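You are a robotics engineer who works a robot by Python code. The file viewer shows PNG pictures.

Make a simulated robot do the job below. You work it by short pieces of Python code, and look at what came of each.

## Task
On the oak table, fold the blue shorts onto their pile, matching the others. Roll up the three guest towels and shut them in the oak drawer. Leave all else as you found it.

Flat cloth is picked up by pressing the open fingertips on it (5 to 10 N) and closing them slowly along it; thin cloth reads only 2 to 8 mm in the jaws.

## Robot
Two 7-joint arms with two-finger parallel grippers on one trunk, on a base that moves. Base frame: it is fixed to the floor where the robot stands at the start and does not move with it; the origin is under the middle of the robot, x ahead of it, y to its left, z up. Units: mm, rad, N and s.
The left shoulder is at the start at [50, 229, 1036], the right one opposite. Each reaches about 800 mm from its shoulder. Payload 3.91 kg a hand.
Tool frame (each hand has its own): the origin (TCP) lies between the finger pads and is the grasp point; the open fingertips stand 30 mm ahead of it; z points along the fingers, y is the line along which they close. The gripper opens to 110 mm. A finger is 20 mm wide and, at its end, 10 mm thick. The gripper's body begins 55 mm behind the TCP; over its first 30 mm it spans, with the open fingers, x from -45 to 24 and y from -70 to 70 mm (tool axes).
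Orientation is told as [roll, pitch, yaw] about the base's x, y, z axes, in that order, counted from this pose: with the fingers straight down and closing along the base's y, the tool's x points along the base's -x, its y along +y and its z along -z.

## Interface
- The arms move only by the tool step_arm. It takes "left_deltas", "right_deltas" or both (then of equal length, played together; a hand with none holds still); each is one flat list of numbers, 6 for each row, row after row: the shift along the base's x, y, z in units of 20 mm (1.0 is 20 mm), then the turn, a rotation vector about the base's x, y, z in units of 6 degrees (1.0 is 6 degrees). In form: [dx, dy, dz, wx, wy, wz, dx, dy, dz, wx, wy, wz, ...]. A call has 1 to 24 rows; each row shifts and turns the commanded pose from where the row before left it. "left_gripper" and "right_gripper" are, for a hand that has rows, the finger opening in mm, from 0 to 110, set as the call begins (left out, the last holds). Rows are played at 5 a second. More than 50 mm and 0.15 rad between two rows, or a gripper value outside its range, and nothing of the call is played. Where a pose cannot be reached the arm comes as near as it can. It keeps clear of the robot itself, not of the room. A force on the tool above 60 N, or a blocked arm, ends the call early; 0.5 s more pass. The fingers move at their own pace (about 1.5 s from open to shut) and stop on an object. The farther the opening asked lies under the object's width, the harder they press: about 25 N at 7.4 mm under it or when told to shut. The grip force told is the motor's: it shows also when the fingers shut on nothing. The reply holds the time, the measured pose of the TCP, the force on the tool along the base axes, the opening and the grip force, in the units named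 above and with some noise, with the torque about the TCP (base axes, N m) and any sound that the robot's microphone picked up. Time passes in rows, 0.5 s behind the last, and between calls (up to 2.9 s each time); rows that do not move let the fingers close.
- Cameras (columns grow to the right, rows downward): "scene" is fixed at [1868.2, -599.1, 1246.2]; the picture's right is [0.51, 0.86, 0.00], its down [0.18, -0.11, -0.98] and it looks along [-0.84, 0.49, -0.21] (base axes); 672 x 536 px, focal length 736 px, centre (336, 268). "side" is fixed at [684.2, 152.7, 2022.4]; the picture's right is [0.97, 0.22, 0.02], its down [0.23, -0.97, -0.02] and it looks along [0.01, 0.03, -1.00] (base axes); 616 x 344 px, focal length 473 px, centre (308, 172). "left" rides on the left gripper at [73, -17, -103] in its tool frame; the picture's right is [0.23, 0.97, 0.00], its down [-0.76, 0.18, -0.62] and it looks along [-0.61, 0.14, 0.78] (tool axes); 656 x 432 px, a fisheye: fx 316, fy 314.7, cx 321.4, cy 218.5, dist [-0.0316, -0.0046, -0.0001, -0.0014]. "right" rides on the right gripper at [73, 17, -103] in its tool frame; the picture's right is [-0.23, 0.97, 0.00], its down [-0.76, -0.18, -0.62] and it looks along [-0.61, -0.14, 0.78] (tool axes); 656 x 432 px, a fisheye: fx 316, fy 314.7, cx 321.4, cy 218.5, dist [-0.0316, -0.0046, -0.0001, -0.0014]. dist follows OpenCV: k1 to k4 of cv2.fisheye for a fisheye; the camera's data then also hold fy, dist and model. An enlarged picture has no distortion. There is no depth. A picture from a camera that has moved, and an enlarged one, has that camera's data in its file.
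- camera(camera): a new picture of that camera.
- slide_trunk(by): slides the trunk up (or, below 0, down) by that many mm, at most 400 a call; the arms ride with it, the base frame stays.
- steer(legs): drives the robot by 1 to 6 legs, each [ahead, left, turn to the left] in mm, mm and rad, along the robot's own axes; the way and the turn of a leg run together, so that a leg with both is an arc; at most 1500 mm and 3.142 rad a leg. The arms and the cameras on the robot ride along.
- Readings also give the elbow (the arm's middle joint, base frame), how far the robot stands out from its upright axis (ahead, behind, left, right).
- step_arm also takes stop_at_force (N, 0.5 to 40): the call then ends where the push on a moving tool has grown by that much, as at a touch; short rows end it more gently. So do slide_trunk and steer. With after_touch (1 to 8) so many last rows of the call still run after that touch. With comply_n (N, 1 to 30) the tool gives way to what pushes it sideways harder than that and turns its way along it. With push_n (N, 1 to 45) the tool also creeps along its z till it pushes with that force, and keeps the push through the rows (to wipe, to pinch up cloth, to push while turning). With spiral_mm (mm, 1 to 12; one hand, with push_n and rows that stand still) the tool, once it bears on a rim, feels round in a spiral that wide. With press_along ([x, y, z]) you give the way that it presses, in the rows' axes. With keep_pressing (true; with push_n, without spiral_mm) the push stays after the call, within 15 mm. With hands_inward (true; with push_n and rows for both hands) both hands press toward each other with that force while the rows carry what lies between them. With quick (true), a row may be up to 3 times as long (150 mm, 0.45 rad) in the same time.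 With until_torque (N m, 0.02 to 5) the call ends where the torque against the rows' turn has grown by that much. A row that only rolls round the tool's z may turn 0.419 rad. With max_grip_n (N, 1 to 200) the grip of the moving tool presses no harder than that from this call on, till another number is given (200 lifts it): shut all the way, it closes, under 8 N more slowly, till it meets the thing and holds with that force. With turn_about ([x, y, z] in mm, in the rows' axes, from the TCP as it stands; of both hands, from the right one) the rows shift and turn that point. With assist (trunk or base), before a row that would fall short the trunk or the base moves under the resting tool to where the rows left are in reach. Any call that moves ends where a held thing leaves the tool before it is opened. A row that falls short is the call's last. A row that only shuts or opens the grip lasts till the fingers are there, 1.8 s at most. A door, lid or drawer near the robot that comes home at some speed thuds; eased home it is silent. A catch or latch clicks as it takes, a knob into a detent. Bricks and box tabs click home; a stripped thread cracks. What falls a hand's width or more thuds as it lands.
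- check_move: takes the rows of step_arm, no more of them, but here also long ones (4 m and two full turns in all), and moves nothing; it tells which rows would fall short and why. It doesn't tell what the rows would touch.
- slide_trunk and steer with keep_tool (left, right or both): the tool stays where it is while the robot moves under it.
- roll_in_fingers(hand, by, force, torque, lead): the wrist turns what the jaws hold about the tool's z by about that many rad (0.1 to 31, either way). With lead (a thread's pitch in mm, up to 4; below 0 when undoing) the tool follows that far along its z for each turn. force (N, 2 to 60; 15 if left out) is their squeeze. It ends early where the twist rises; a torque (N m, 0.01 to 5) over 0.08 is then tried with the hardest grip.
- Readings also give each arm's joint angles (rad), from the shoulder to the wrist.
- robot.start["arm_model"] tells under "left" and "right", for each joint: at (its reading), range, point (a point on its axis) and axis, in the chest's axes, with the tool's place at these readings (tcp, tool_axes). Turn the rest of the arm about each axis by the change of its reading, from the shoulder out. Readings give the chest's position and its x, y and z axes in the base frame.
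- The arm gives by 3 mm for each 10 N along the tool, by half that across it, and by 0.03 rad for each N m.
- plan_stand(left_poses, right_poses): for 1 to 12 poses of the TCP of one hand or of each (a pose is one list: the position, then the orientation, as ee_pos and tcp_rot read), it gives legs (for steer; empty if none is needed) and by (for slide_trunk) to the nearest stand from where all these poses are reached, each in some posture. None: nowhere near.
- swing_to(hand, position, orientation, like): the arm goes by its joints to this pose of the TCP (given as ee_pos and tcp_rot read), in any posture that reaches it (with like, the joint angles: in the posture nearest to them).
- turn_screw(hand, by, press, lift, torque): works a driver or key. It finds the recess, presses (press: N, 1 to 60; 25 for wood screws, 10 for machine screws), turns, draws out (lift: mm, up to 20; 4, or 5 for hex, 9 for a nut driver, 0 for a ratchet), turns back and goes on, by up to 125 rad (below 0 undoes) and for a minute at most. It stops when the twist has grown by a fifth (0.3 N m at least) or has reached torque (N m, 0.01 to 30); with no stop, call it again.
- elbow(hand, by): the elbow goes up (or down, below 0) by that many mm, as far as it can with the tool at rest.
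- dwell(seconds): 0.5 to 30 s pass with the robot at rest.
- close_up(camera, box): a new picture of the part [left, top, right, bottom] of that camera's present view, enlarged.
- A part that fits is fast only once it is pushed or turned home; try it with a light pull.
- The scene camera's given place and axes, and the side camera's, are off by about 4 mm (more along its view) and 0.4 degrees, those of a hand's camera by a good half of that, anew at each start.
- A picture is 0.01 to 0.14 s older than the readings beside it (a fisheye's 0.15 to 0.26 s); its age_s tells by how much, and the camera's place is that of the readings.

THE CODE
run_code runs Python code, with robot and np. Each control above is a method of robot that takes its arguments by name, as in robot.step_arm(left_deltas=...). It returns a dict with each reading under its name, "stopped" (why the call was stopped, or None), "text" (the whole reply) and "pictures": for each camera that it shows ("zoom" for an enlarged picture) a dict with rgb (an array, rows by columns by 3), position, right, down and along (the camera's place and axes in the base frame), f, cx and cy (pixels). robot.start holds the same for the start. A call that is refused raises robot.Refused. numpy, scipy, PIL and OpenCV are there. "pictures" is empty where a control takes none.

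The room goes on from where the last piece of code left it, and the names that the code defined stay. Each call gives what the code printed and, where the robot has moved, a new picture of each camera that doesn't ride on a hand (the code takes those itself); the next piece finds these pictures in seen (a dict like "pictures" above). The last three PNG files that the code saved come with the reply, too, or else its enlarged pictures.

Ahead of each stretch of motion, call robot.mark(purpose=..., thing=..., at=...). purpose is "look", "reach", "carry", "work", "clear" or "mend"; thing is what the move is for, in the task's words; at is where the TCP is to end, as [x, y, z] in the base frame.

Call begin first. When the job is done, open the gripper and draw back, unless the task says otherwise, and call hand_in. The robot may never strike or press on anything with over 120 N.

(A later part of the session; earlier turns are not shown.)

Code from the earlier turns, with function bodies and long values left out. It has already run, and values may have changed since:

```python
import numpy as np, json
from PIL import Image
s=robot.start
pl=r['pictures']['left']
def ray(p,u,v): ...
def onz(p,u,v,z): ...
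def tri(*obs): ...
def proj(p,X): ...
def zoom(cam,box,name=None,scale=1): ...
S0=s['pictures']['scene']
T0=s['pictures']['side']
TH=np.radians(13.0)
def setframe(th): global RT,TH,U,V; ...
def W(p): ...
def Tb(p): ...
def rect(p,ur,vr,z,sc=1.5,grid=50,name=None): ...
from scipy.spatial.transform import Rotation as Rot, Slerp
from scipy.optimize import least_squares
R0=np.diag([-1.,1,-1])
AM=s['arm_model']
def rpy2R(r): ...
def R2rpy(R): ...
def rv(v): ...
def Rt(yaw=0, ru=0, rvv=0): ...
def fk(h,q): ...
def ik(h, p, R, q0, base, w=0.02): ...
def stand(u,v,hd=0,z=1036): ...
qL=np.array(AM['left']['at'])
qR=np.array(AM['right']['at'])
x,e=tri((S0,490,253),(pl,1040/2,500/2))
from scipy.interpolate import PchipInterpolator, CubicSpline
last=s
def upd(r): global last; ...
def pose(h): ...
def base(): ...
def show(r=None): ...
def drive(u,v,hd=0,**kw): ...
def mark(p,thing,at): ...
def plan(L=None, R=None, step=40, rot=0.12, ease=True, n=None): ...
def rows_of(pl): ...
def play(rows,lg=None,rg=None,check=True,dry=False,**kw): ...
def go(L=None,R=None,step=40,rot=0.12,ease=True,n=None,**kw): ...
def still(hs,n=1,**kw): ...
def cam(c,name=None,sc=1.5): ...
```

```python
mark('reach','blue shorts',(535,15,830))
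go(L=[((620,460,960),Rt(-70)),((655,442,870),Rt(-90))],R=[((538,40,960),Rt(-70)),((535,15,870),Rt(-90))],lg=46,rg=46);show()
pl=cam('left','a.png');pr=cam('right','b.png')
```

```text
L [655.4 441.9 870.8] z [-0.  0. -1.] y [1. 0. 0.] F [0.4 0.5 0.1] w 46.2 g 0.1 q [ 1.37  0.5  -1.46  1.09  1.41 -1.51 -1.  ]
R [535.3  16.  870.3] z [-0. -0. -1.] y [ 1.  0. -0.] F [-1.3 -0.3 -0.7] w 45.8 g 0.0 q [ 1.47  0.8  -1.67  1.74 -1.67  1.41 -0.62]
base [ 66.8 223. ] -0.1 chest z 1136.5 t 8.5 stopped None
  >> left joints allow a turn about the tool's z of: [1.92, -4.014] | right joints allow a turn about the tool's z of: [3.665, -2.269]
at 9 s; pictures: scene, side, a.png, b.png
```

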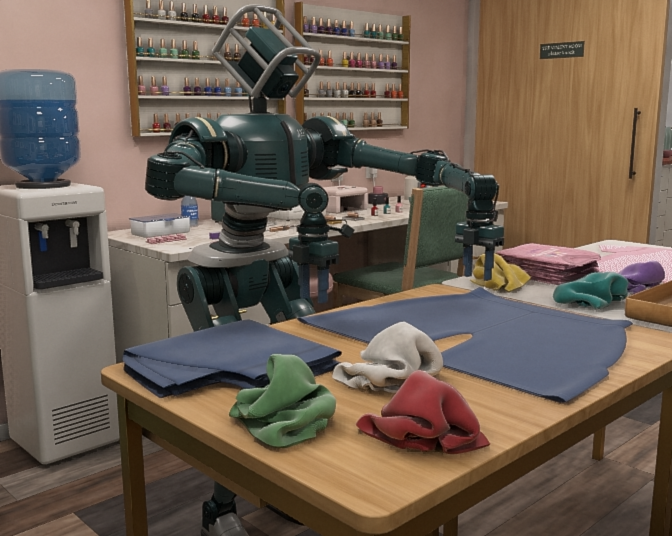

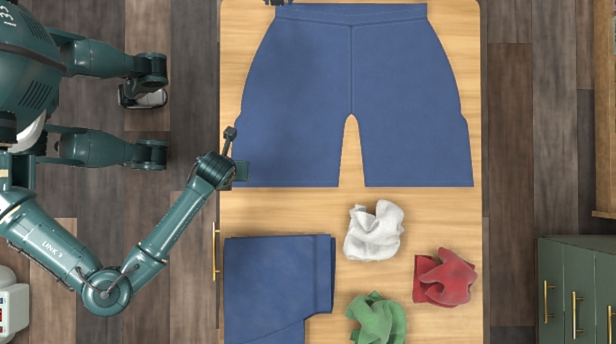

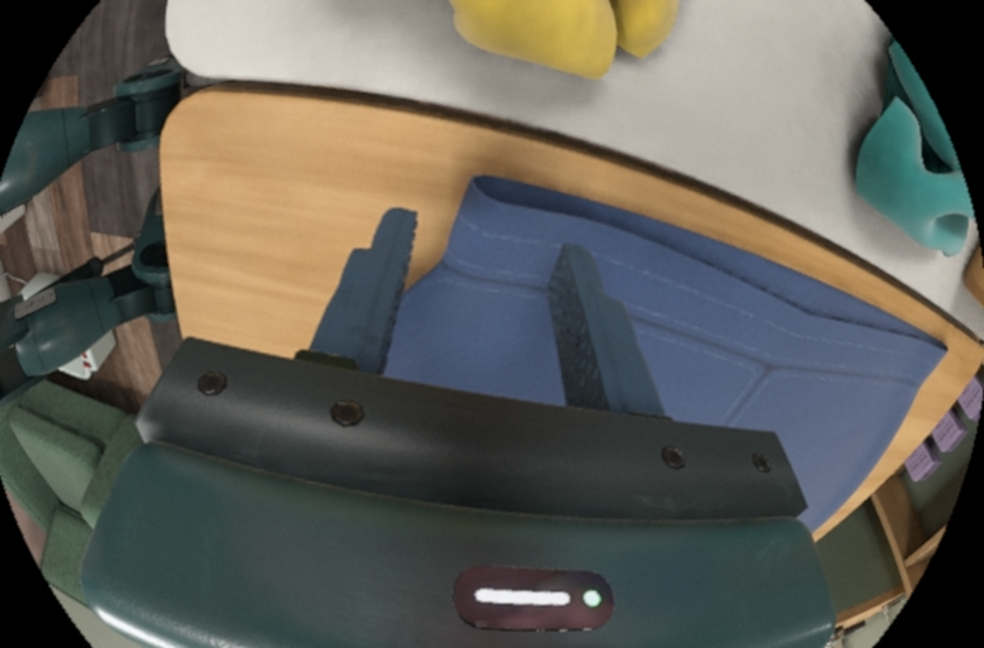

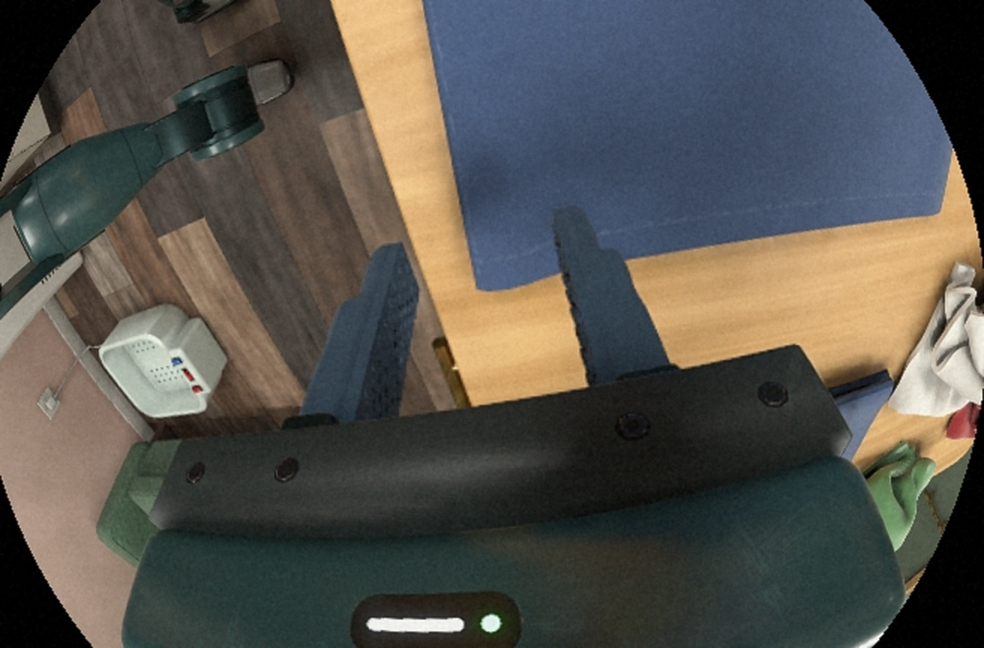

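```python
for z in(797,803,812):
    print(z,'waist',Tb(onz(pl,473/1.5,180/1.5,z)),Tb(onz(pl,440/1.5,265/1.5,z)),'hem',Tb(onz(pr,476/1.5,288/1.5,z)),Tb(onz(pr,455/1.5,170/1.5,z)),'edge',Tb(onz(pr,395/1.5,200/1.5,z)))
print(Tb(tri((pl,473/1.5,180/1.5),(T0,276,2.5),(S0,480,288))[0]))
print(Tb(tri((pr,476/1.5,288/1.5),(T0,229,187),(S0,298,318))[0]))
print(Tb(tri((pr,940/1.5,213/1.5),(T0,338.5,187))[0]))
for h,p in(('left',pl),('right',pr)):
    P,Rm=pose(h)
    print(h,[proj(p,W(P)+Rm@np.array([10,y,30]))[0]*1.5 for y in(-23,23)])
```

```text
797 waist [649.79 449.06 797.  ] [644.37 407.15 797.  ] hem [522.84 -25.37 797.  ] [527.83  30.9  797.  ] edge [500.98  24.35 797.  ]
803 waist [649.4  451.25 803.  ] [644.17 410.76 803.  ] hem [523.86 -21.46 803.  ] [528.67  32.89 803.  ] edge [502.74  26.56 803.  ]
812 waist [648.82 454.55 812.  ] [643.86 416.18 812.  ] hem [525.38 -15.61 812.  ] [529.94  35.86 812.  ] edge [505.38  29.87 812.  ]
[647.09 458.41 814.3 ]
[522.52 -17.81 805.68]
[801.54 -17.54 803.91]
left [array([417.61, 209.36]), array([560.13, 239.14])]
right [array([404.41, 240.69]), array([547.44, 211.08])]
at 9 s; pictures: none, as the robot has not moved
```

```python
go(L=[((663,436,836),Rt(-90))],R=[((542,11,836),Rt(-90))],step=15);show()
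still(['left','right'],4,push_n=7);show()
pl=cam('left','a.png');pr=cam('right','b.png')
```

```text
L [662.7 436.7 836.5] z [-0.01 -0.   -1.  ] y [ 1. -0. -0.] F [-0.2  0.5  0.3] w 46.2 g 0.1 q [ 1.32  0.45 -1.46  0.98  1.39 -1.45 -1.04]
R [541.8  10.4 836.9] z [ 0.  0. -1.] y [1. 0. 0.] F [-0.9 -0.5 -0.3] w 45.8 g 0.1 q [ 1.4   0.79 -1.69  1.68 -1.71  1.35 -0.66]
base [ 66.8 223. ] -0.1 chest z 1136.5 t 9.8 stopped None
  >> left joints allow a turn about the tool's z of: [1.92, -4.014] | right joints allow a turn about the tool's z of: [3.665, -2.269]
L [662.5 436.7 831.4] z [ 0.01 -0.01 -1.  ] y [1. 0. 0.] F [-0.5  1.3  6. ] w 46.2 g 0.1 q [ 1.31  0.44 -1.46  0.98  1.38 -1.43 -1.04]
R [541.9  11.  829.2] z [ 0.01  0.   -1.  ] y [1.   0.   0.01] F [-3.2 -1.6  8.5] w 45.3 g 0.0 q [ 1.39  0.78 -1.7   1.67 -1.73  1.33 -0.66]
base [ 66.7 223. ] -0.1 chest z 1136.7 t 10.8 stopped None
  >> left joints allow a turn about the tool's z of: [1.92, -4.014] | right joints allow a turn about the tool's z of: [3.665, -2.269]
at 11 s; pictures: scene, side, a.png, b.png
```

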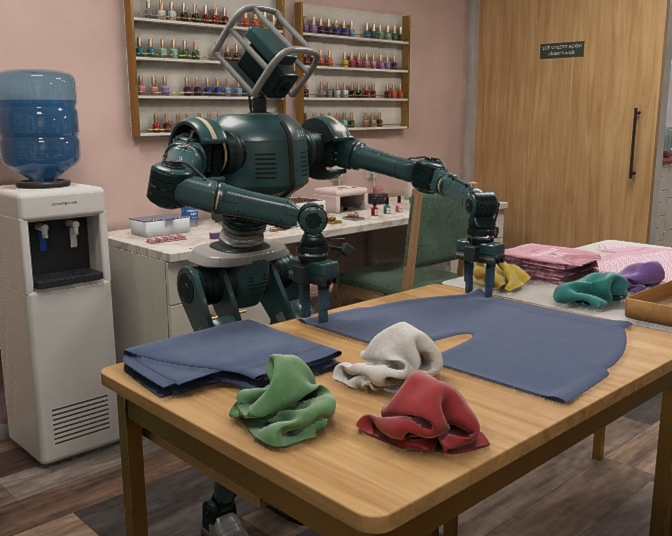

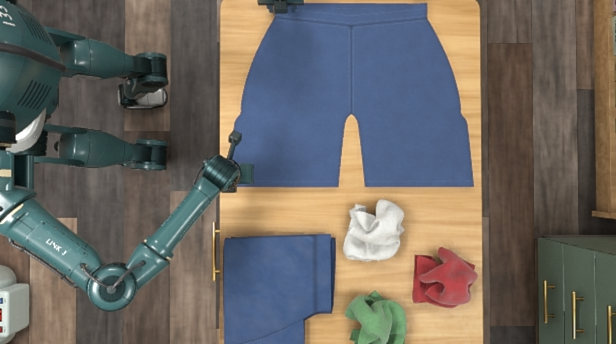

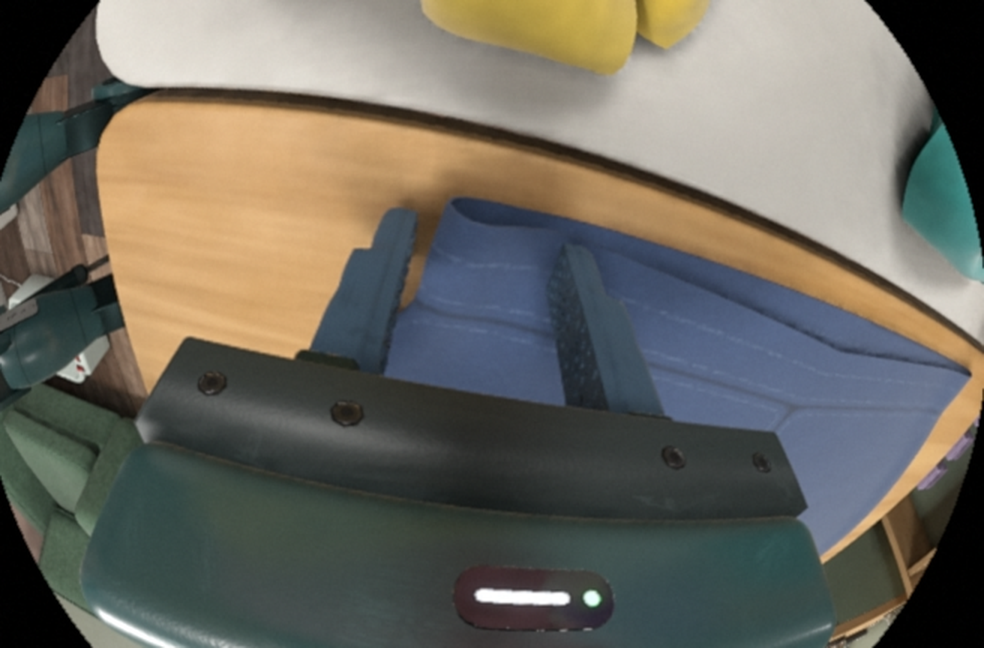

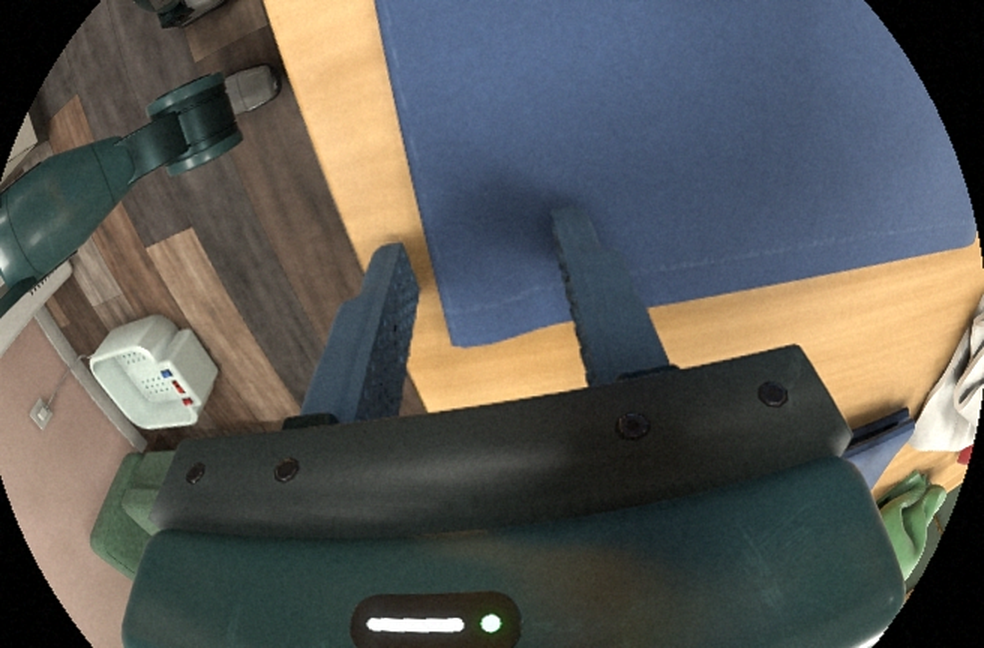

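```python
still(['left','right'],6,push_n=7,lg=0,rg=0);show()
pl=cam('left','a.png');pr=cam('right','b.png')
z=zoom('scene',[280,250,520,350],'c.png',1.5)
```

```text
L [663.1 436.2 833. ] z [ 0.01 -0.   -1.  ] y [ 1.   -0.    0.01] F [1.  0.3 8. ] w 8.7 g 24.9 q [ 1.31  0.44 -1.45  0.98  1.38 -1.44 -1.04]
R [542.3  11.5 830. ] z [ 0.01  0.   -1.  ] y [1.   0.   0.01] F [-0.9 -0.1  6.5] w 3.7 g 25.1 q [ 1.39  0.78 -1.69  1.67 -1.73  1.33 -0.66]
base [ 66.8 223. ] -0.1 chest z 1136.4 t 13.1 stopped None
  >> left joints allow a turn about the tool's z of: [1.92, -4.014] | right joints allow a turn about the tool's z of: [3.665, -2.269]
at 13 s; pictures: scene, side, a.png, b.png, c.png
```

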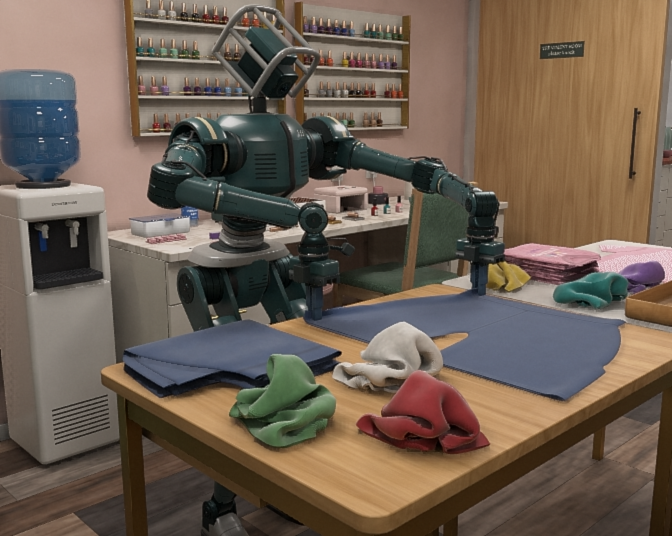

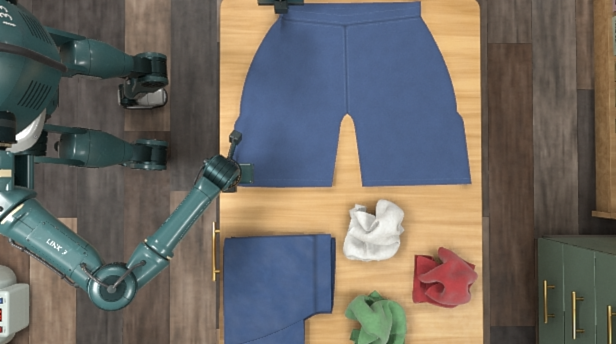

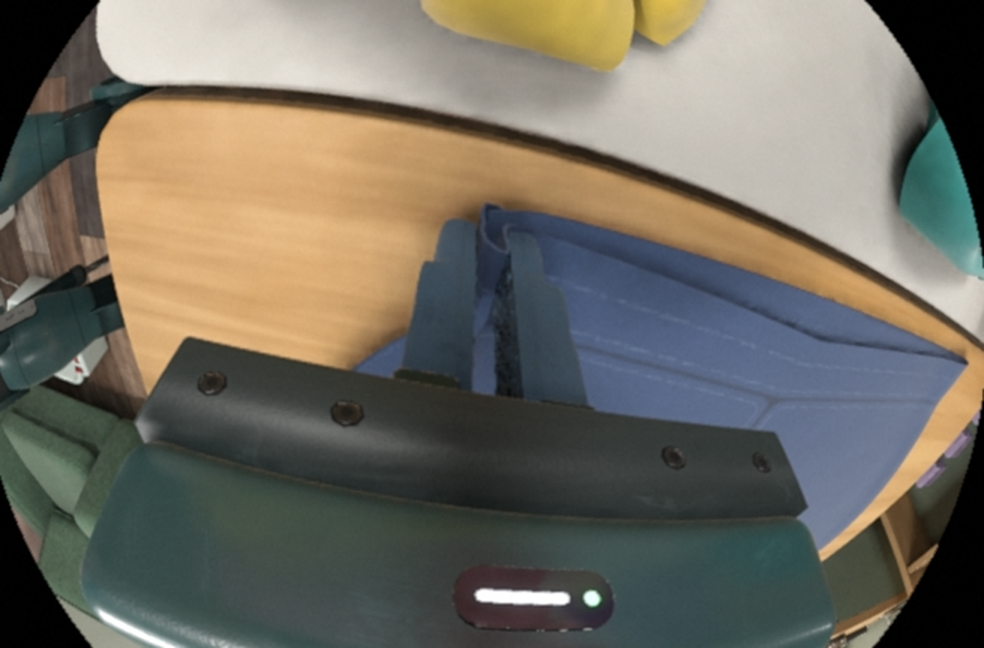

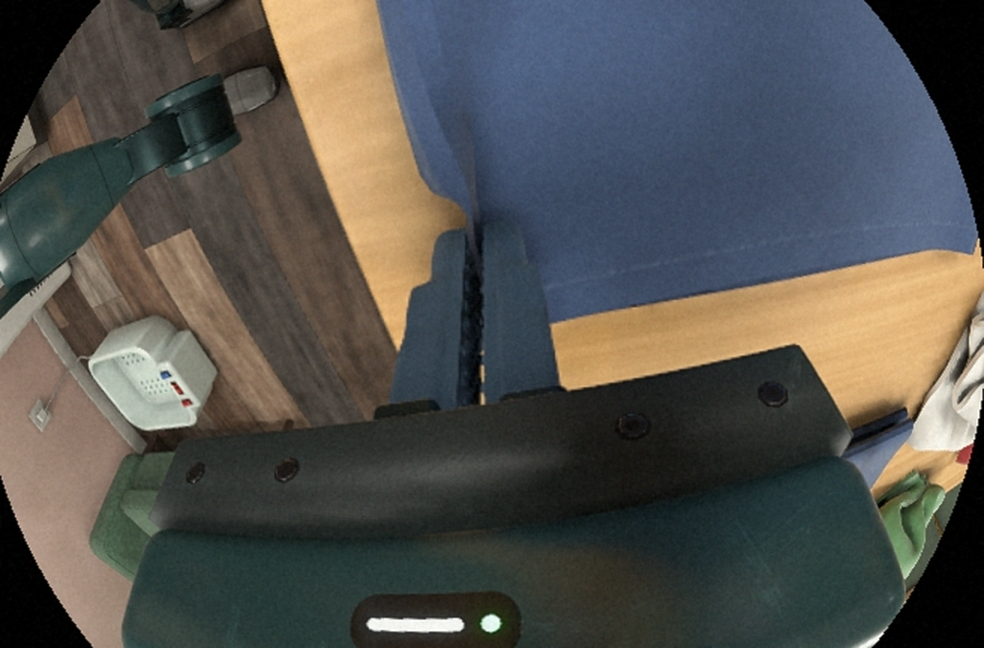

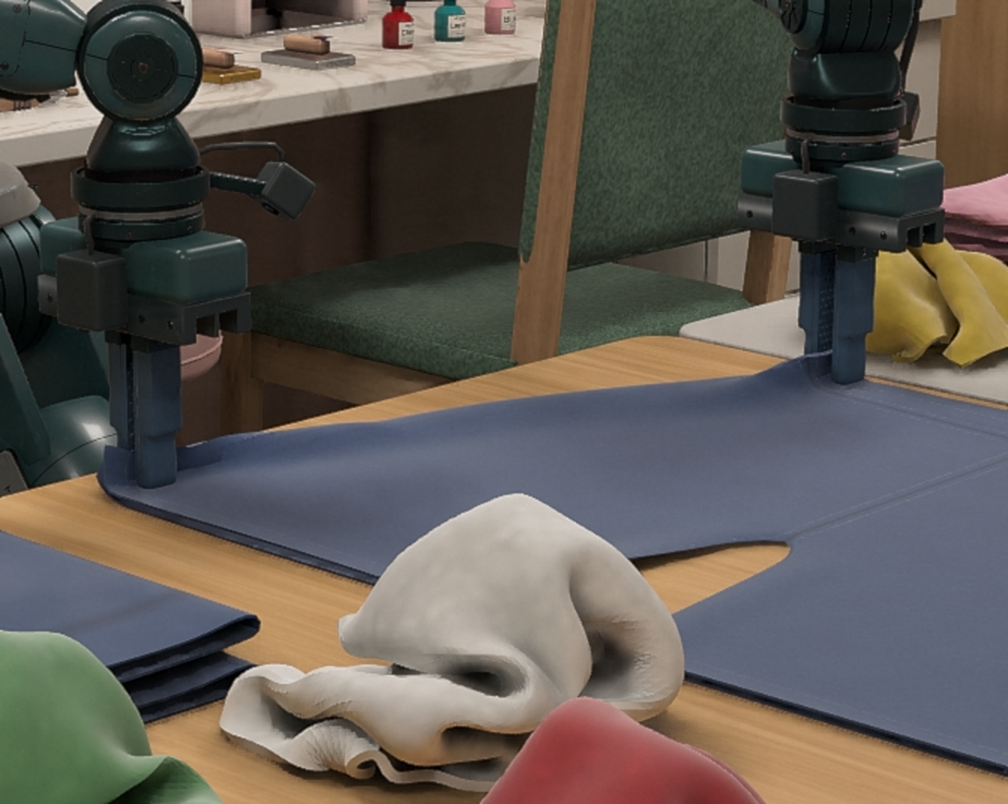

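```python
mark('work','blue shorts',(330,11,915))
go(L=[((640,436,848),None),((560,436,865),None)],R=[((520,11,848),None),((438,11,875),None)],step=25);show()
T=cam('side');rect(T,(350,1200),(-120,490),802,sc=1.3,name='a.png')
```

```text
L [560.2 436.4 859.4] z [-0. -0. -1.] y [ 1.  0. -0.] F [ 0.5 -0.6 -0.3] w 6.0 g 18.7 q [ 1.28  0.74 -1.43  1.61  1.36 -1.52 -0.71]
R [437.   10.3 870.4] z [-0.  0. -1.] y [1. 0. 0.] F [-0.3  1.2 -1. ] w 3.0 g 25.0 q [ 1.43  1.   -1.68  2.14 -1.76  1.42 -0.42]
base [ 66.8 223. ] -0.1 chest z 1136.5 t 14.8 stopped None
  >> left joints allow a turn about the tool's z of: [2.269, -3.84] | right joints allow a turn about the tool's z of: [3.316, -2.618]
at 15 s; pictures: scene, side, a.png
```

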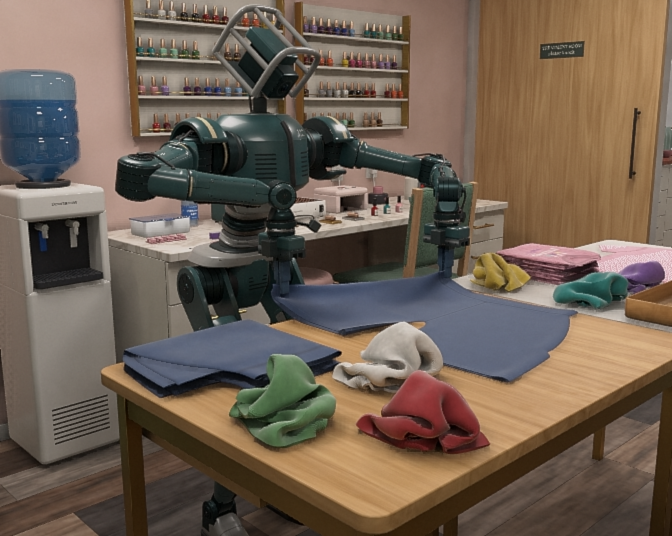

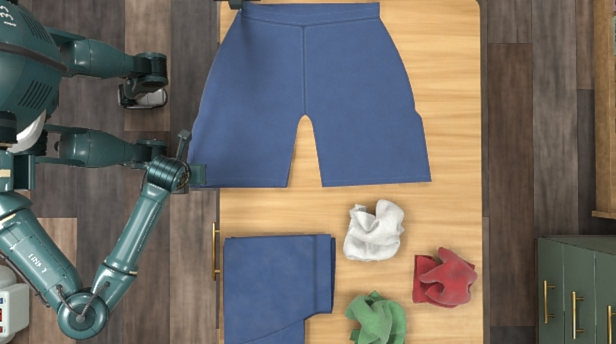

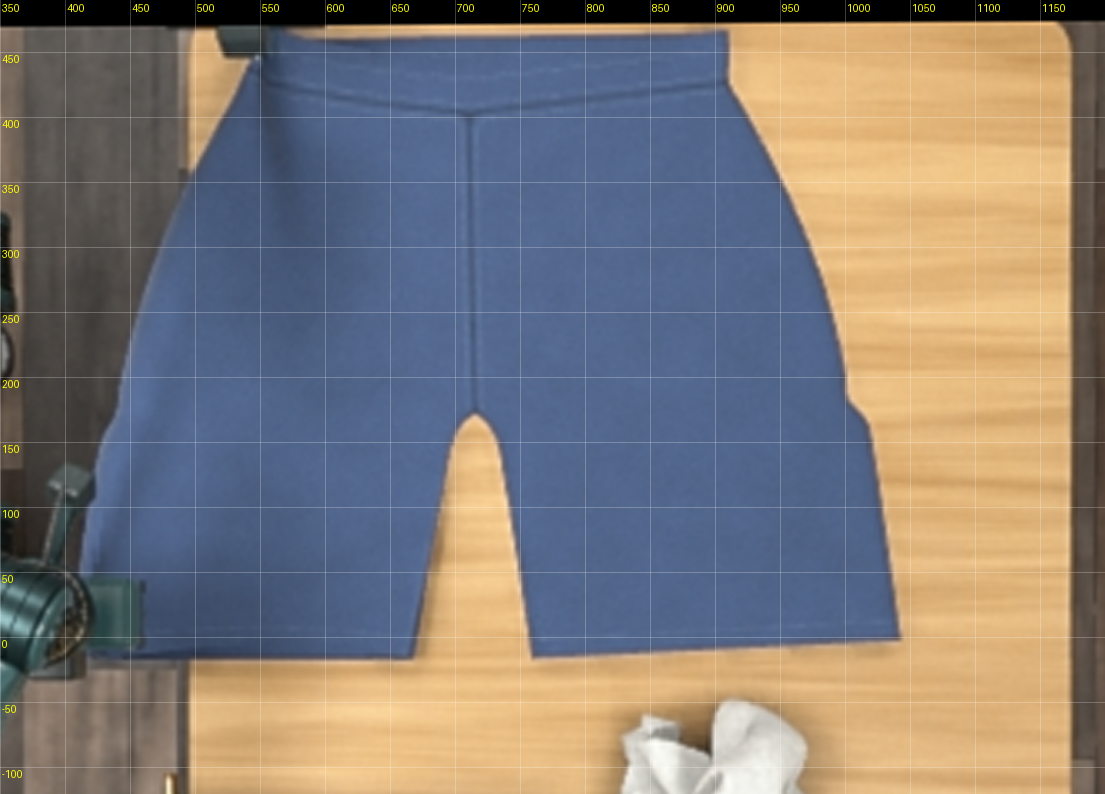

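```python
go(L=[((462,436,880),None)],R=[((338,11,900),None)],step=25);show()
T=cam('side');rect(T,(300,1200),(-120,490),802,sc=1.3,name='a.png')
pl=cam('left','b.png');pr=cam('right','c.png')
```

```text
L [461.9 436.2 880.2] z [-0. -0. -1.] y [ 1.  0. -0.] F [ 0.4 -0.9 -0.7] w 6.0 g 18.9 q [ 1.28  0.94 -1.44  2.05  1.37 -1.55 -0.48]
R [340.5  10.8 899.8] z [-0.  0. -1.] y [1. 0. 0.] F [-0.2  0.7 -1.4] w 3.0 g 25.1 q [ 1.48  1.15 -1.69  2.51 -1.75  1.48 -0.2 ]
base [ 66.8 223. ] -0.1 chest z 1134.7 t 16.8 stopped None
  >> left joints allow a turn about the tool's z of: [2.443, -3.491] | right joints allow a turn about the tool's z of: [0.0, 0.0]
at 17 s; pictures: scene, side, a.png, b.png, c.png
```

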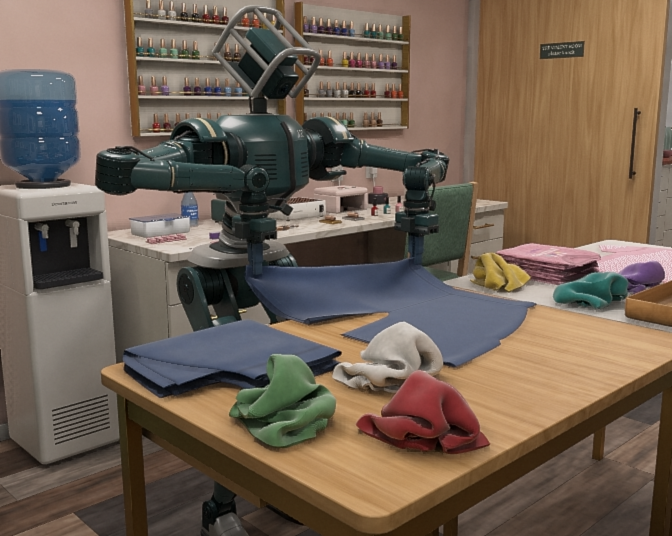

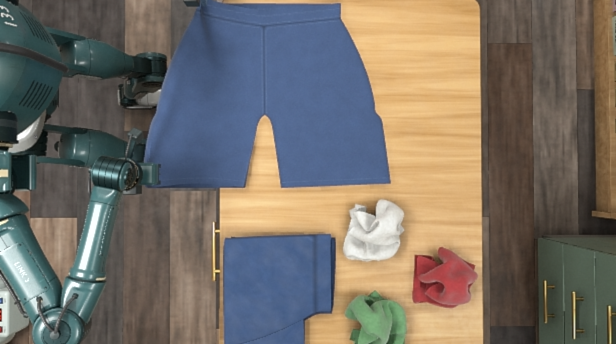

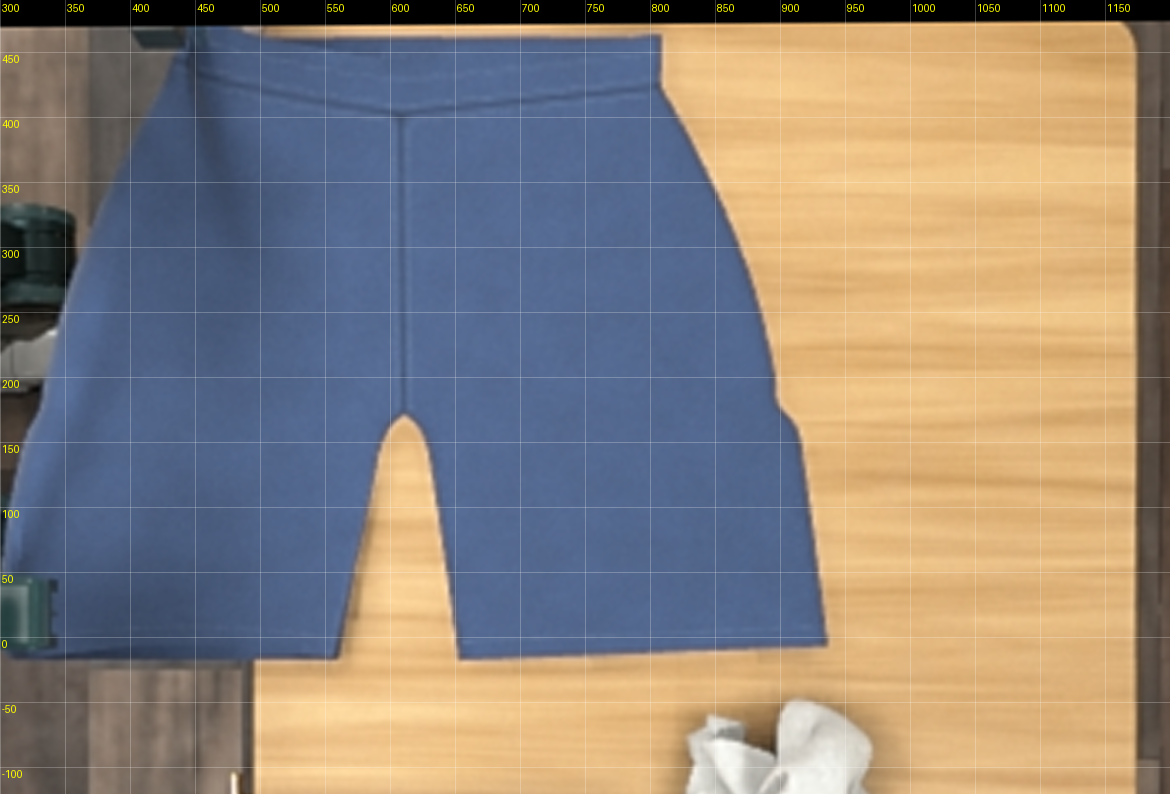

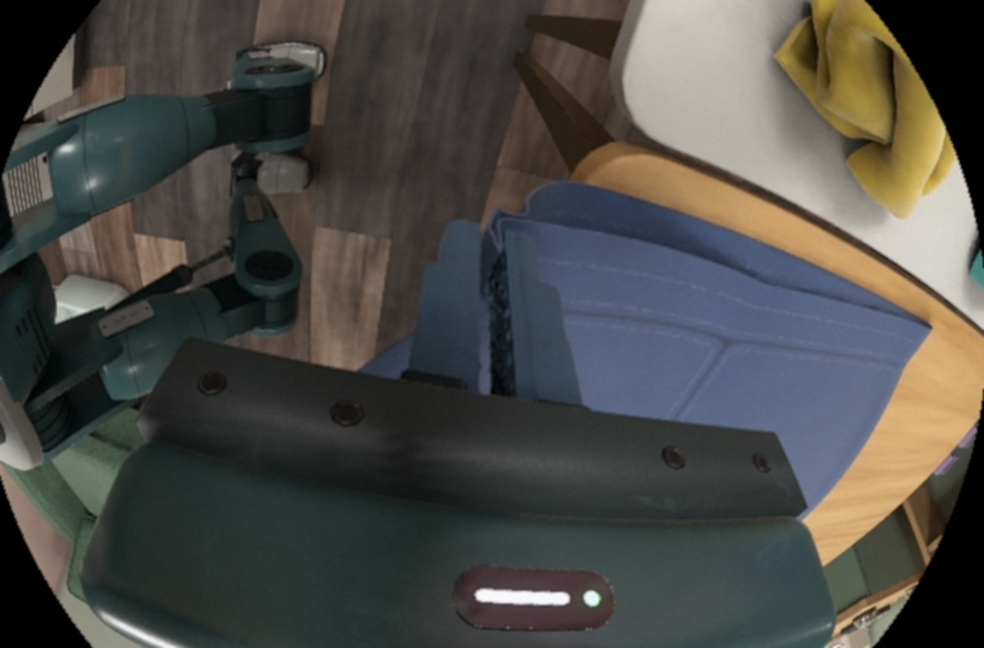

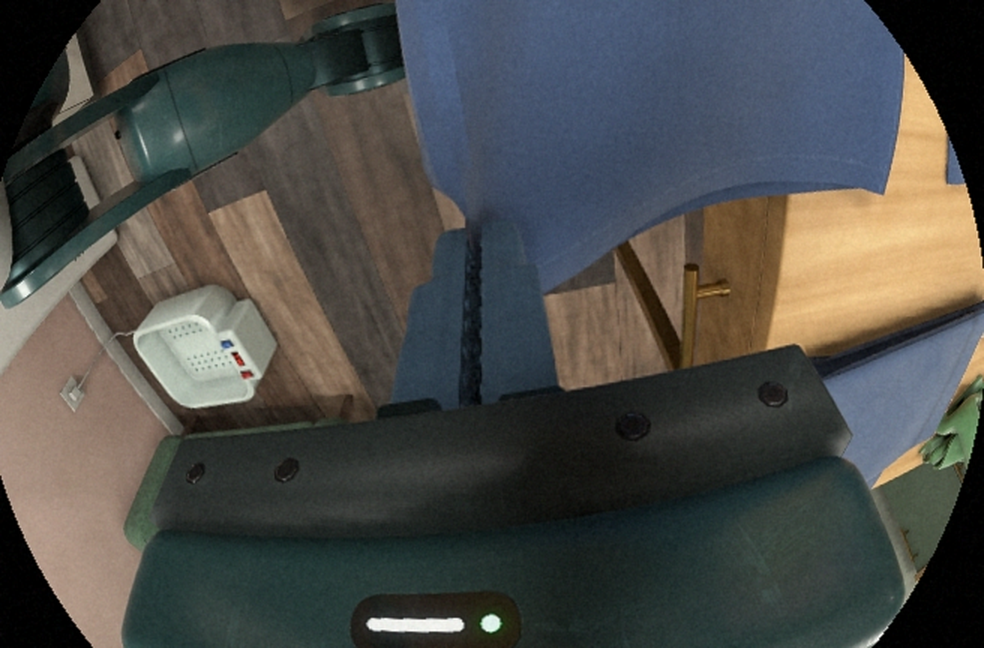

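```python
mark('work','blue shorts',(905,11,845))
go(L=[((476,436,904),None),((496,436,927),None)],R=[((408,13,985),None),((510,14,1047),None)],step=28);show()
z=zoom('scene',[220,150,560,400],'a.png',1.3)
drive(302,223);show()
z=zoom('scene',[260,150,600,400],'b.png',1.3)
```

```text
L [496.3 436.1 927.2] z [-0. -0. -1.] y [ 1.  0. -0.] F [ 0.3  0.  -0.4] w 6.0 g 18.7 q [ 1.36  0.88 -1.38  1.93  1.46 -1.65 -0.54]
R [ 507.4   14.3 1047.6] z [-0.  0. -1.] y [1. 0. 0.] F [-1.5  0.1 -1.7] w 3.0 g 24.6 q [ 1.75  0.86 -1.47  1.84 -1.39  1.76 -0.57]
base [ 66.8 223. ] -0.1 chest z 1136.2 t 19.4 stopped None
  >> left joints allow a turn about the tool's z of: [2.443, -3.491] | right joints allow a turn about the tool's z of: [3.491, -2.443]
L [718.2 439.5 926.9] z [-0. -0. -1.] y [ 1.  0. -0.] F [ 0.3 -0.3  0.1] w 6.0 g 19.0 q [ 1.36  0.88 -1.38  1.93  1.46 -1.65 -0.54]
R [ 731.5   17.7 1047.2] z [-0.  0. -1.] y [ 1.    0.01 -0.  ] F [-1.   0.  -1.6] w 3.0 g 24.8 q [ 1.75  0.85 -1.47  1.83 -1.39  1.76 -0.57]
base [290.7 229.3] 0.3 chest z 1136.0 t 23.6 stopped stopped in leg 1: the robot was blocked (base on something outside, ahead, 0.29 m up); the commanded pose is now the measured one
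  >> stops so far: 1 | stopped in leg 1: the robot was blocked (base on something outside, ahead, 0.29 m up); the commanded pose is now the measured one
at 24 s; pictures: scene, side, a.png, b.png
```

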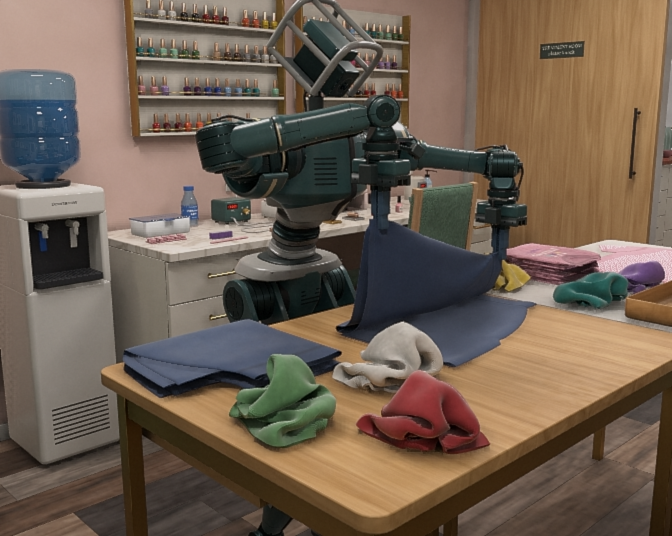

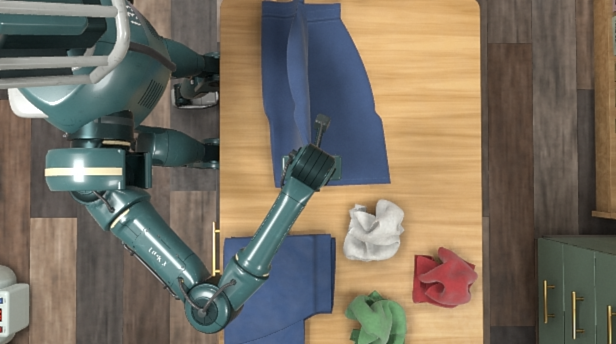

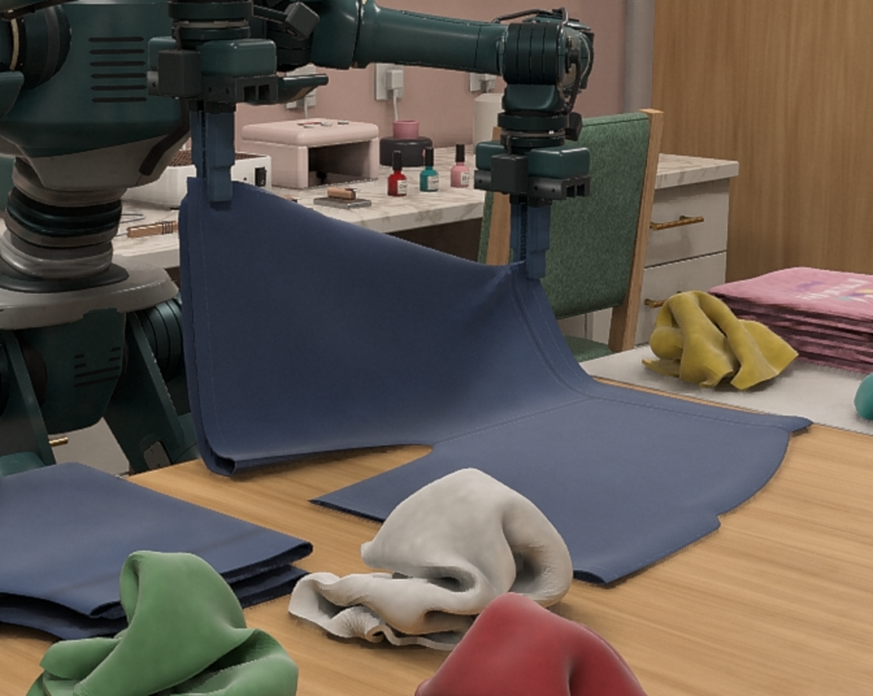

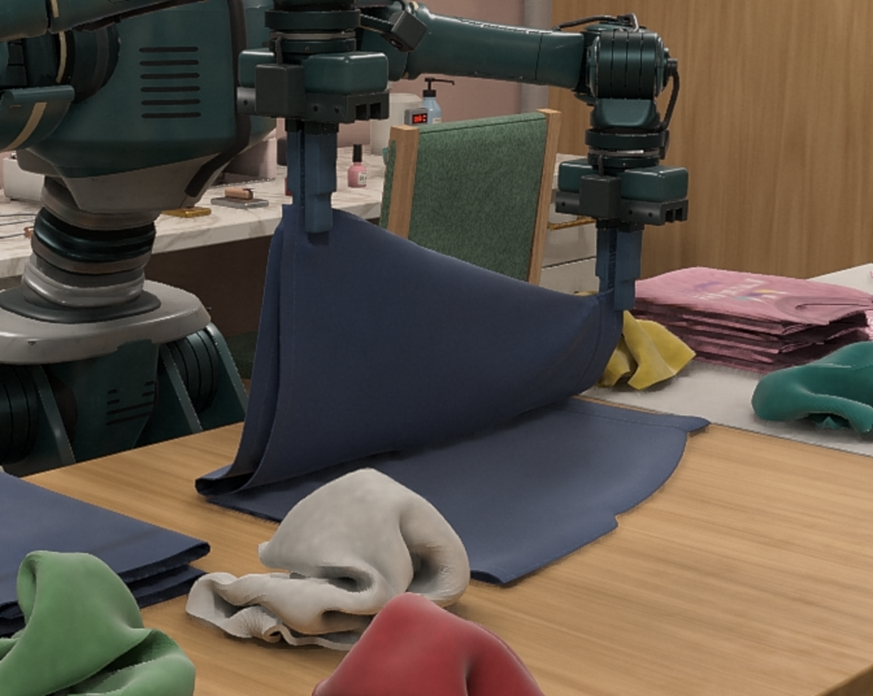

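```python
go(L=[((757,434,890),Rt(-90)),((776,431,850),Rt(-90))],R=[((842,19,960),Rt(-90)),((900,19,850),Rt(-90))],step=22);show()
T=cam('side');rect(T,(480,1100),(-120,490),805,sc=1.5,name='a.png')
pl=cam('left','b.png');pr=cam('right','c.png')
```

```text
L [775.2 430.7 849.5] z [-0. -0. -1.] y [ 1.  0. -0.] F [ 0.4  0.4 -0.4] w 6.0 g 19.1 q [ 1.25  0.73 -1.44  1.63  1.34 -1.51 -0.68]
R [899.6  18.6 850.1] z [-0.  0. -1.] y [ 1. -0. -0.] F [-1.7 -0.3 -0.3] w 3.0 g 24.8 q [ 1.41  0.41 -1.59  0.9  -1.63  1.41 -1.07]
base [290.5 229.3] 0.3 chest z 1136.0 t 29.2 stopped None
  >> left joints allow a turn about the tool's z of: [2.269, -3.84] | right joints allow a turn about the tool's z of: [4.014, -1.92] | stops so far: 1
at 29 s; pictures: scene, side, a.png, b.png, c.png
```

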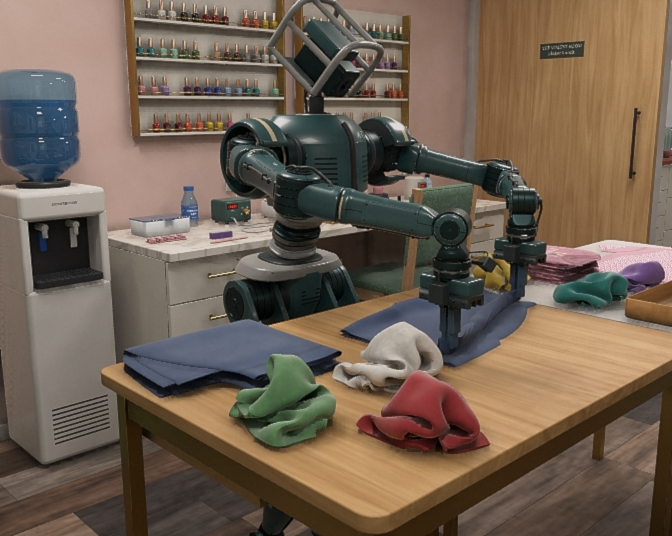

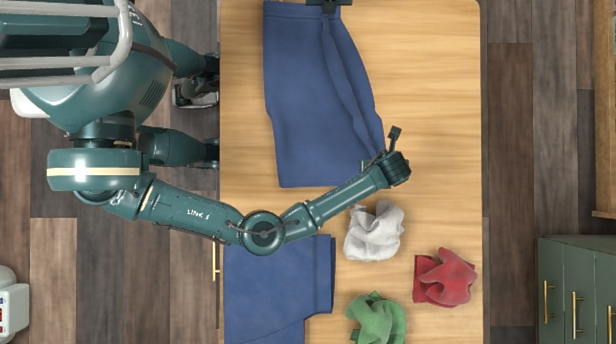

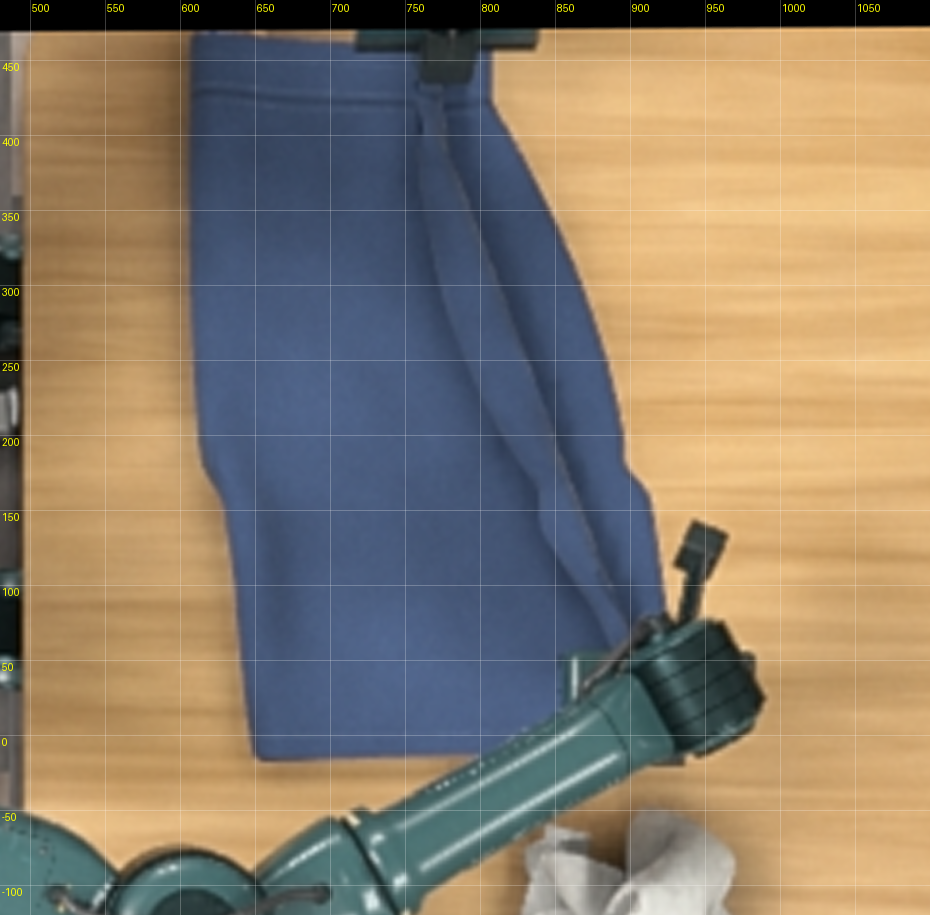

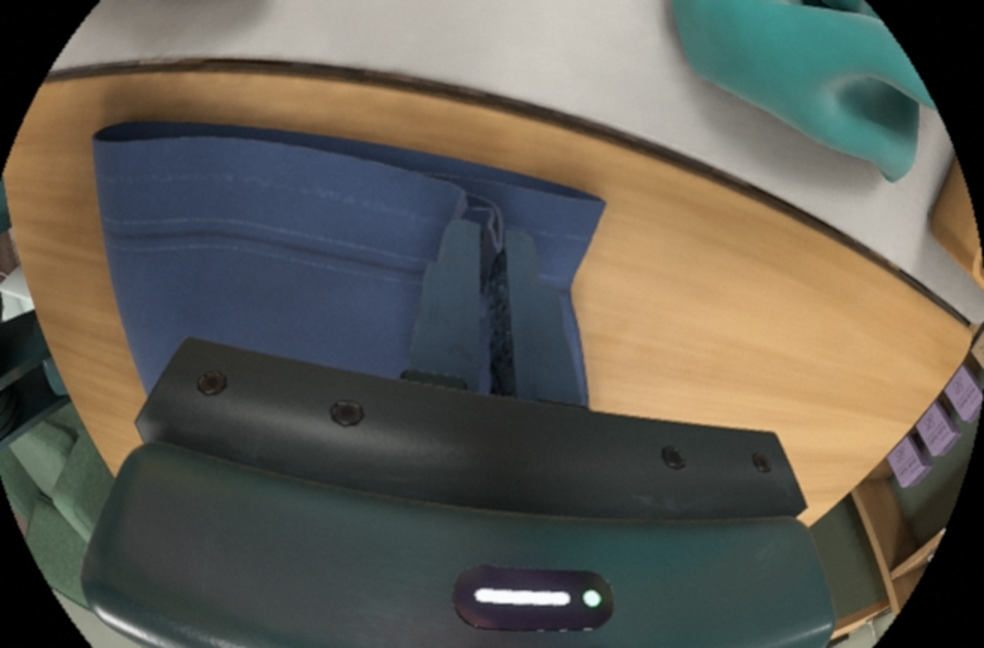

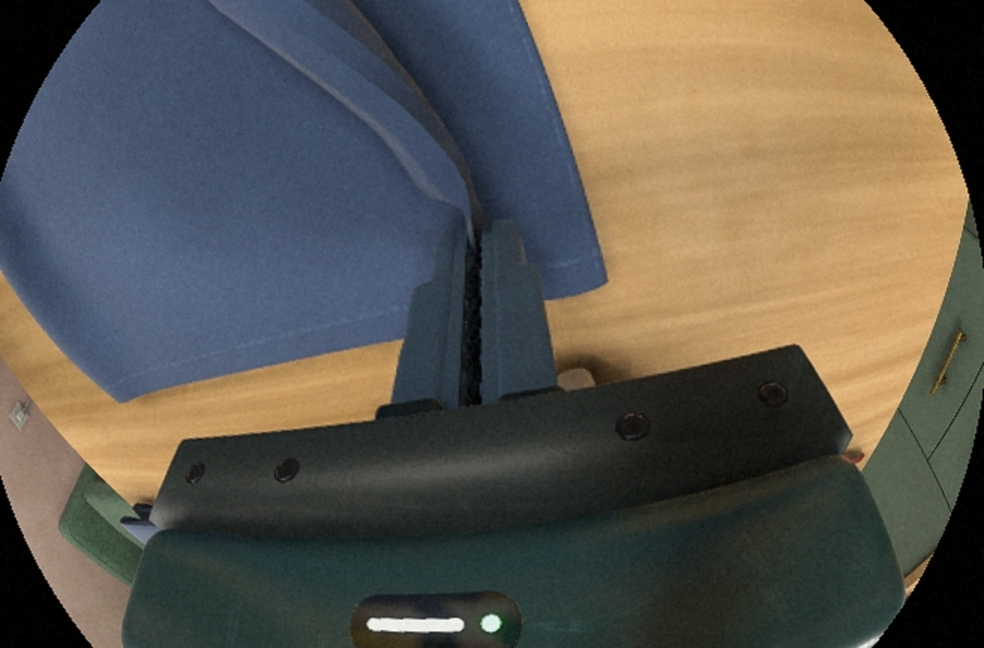

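```python
mark('clear','blue shorts',(935,19,900))
go(L=[((790,431,851),None),((822,431,856),None),((830,431,900),None)],R=[((912,19,851),None),((942,19,856),None),((945,19,900),None)],step=12,lg=46,rg=46);show()
T=cam('side');rect(T,(480,1100),(-120,490),805,sc=1.5,name='a.png')
pl=cam('left','b.png');pr=cam('right','c.png')
```

```text
L [830.2 430.7 900.2] z [-0. -0. -1.] y [ 1.  0. -0.] F [ 0.3  0.3 -0.2] w 46.0 g 0.1 q [ 1.37  0.62 -1.41  1.39  1.41 -1.59 -0.82]
R [945.2  18.6 899.3] z [-0.  0. -1.] y [ 1. -0. -0.] F [-1.1 -0.8 -0.7] w 45.3 g 0.0 q [ 1.49  0.17 -1.56  0.4  -1.6   1.5  -1.33]
base [290.5 229.3] 0.3 chest z 1136.5 t 31.4 stopped None
  >> left joints allow a turn about the tool's z of: [2.094, -3.84] | right joints allow a turn about the tool's z of: [4.189, -1.571] | stops so far: 1
at 31 s; pictures: scene, side, a.png, b.png, c.png
```

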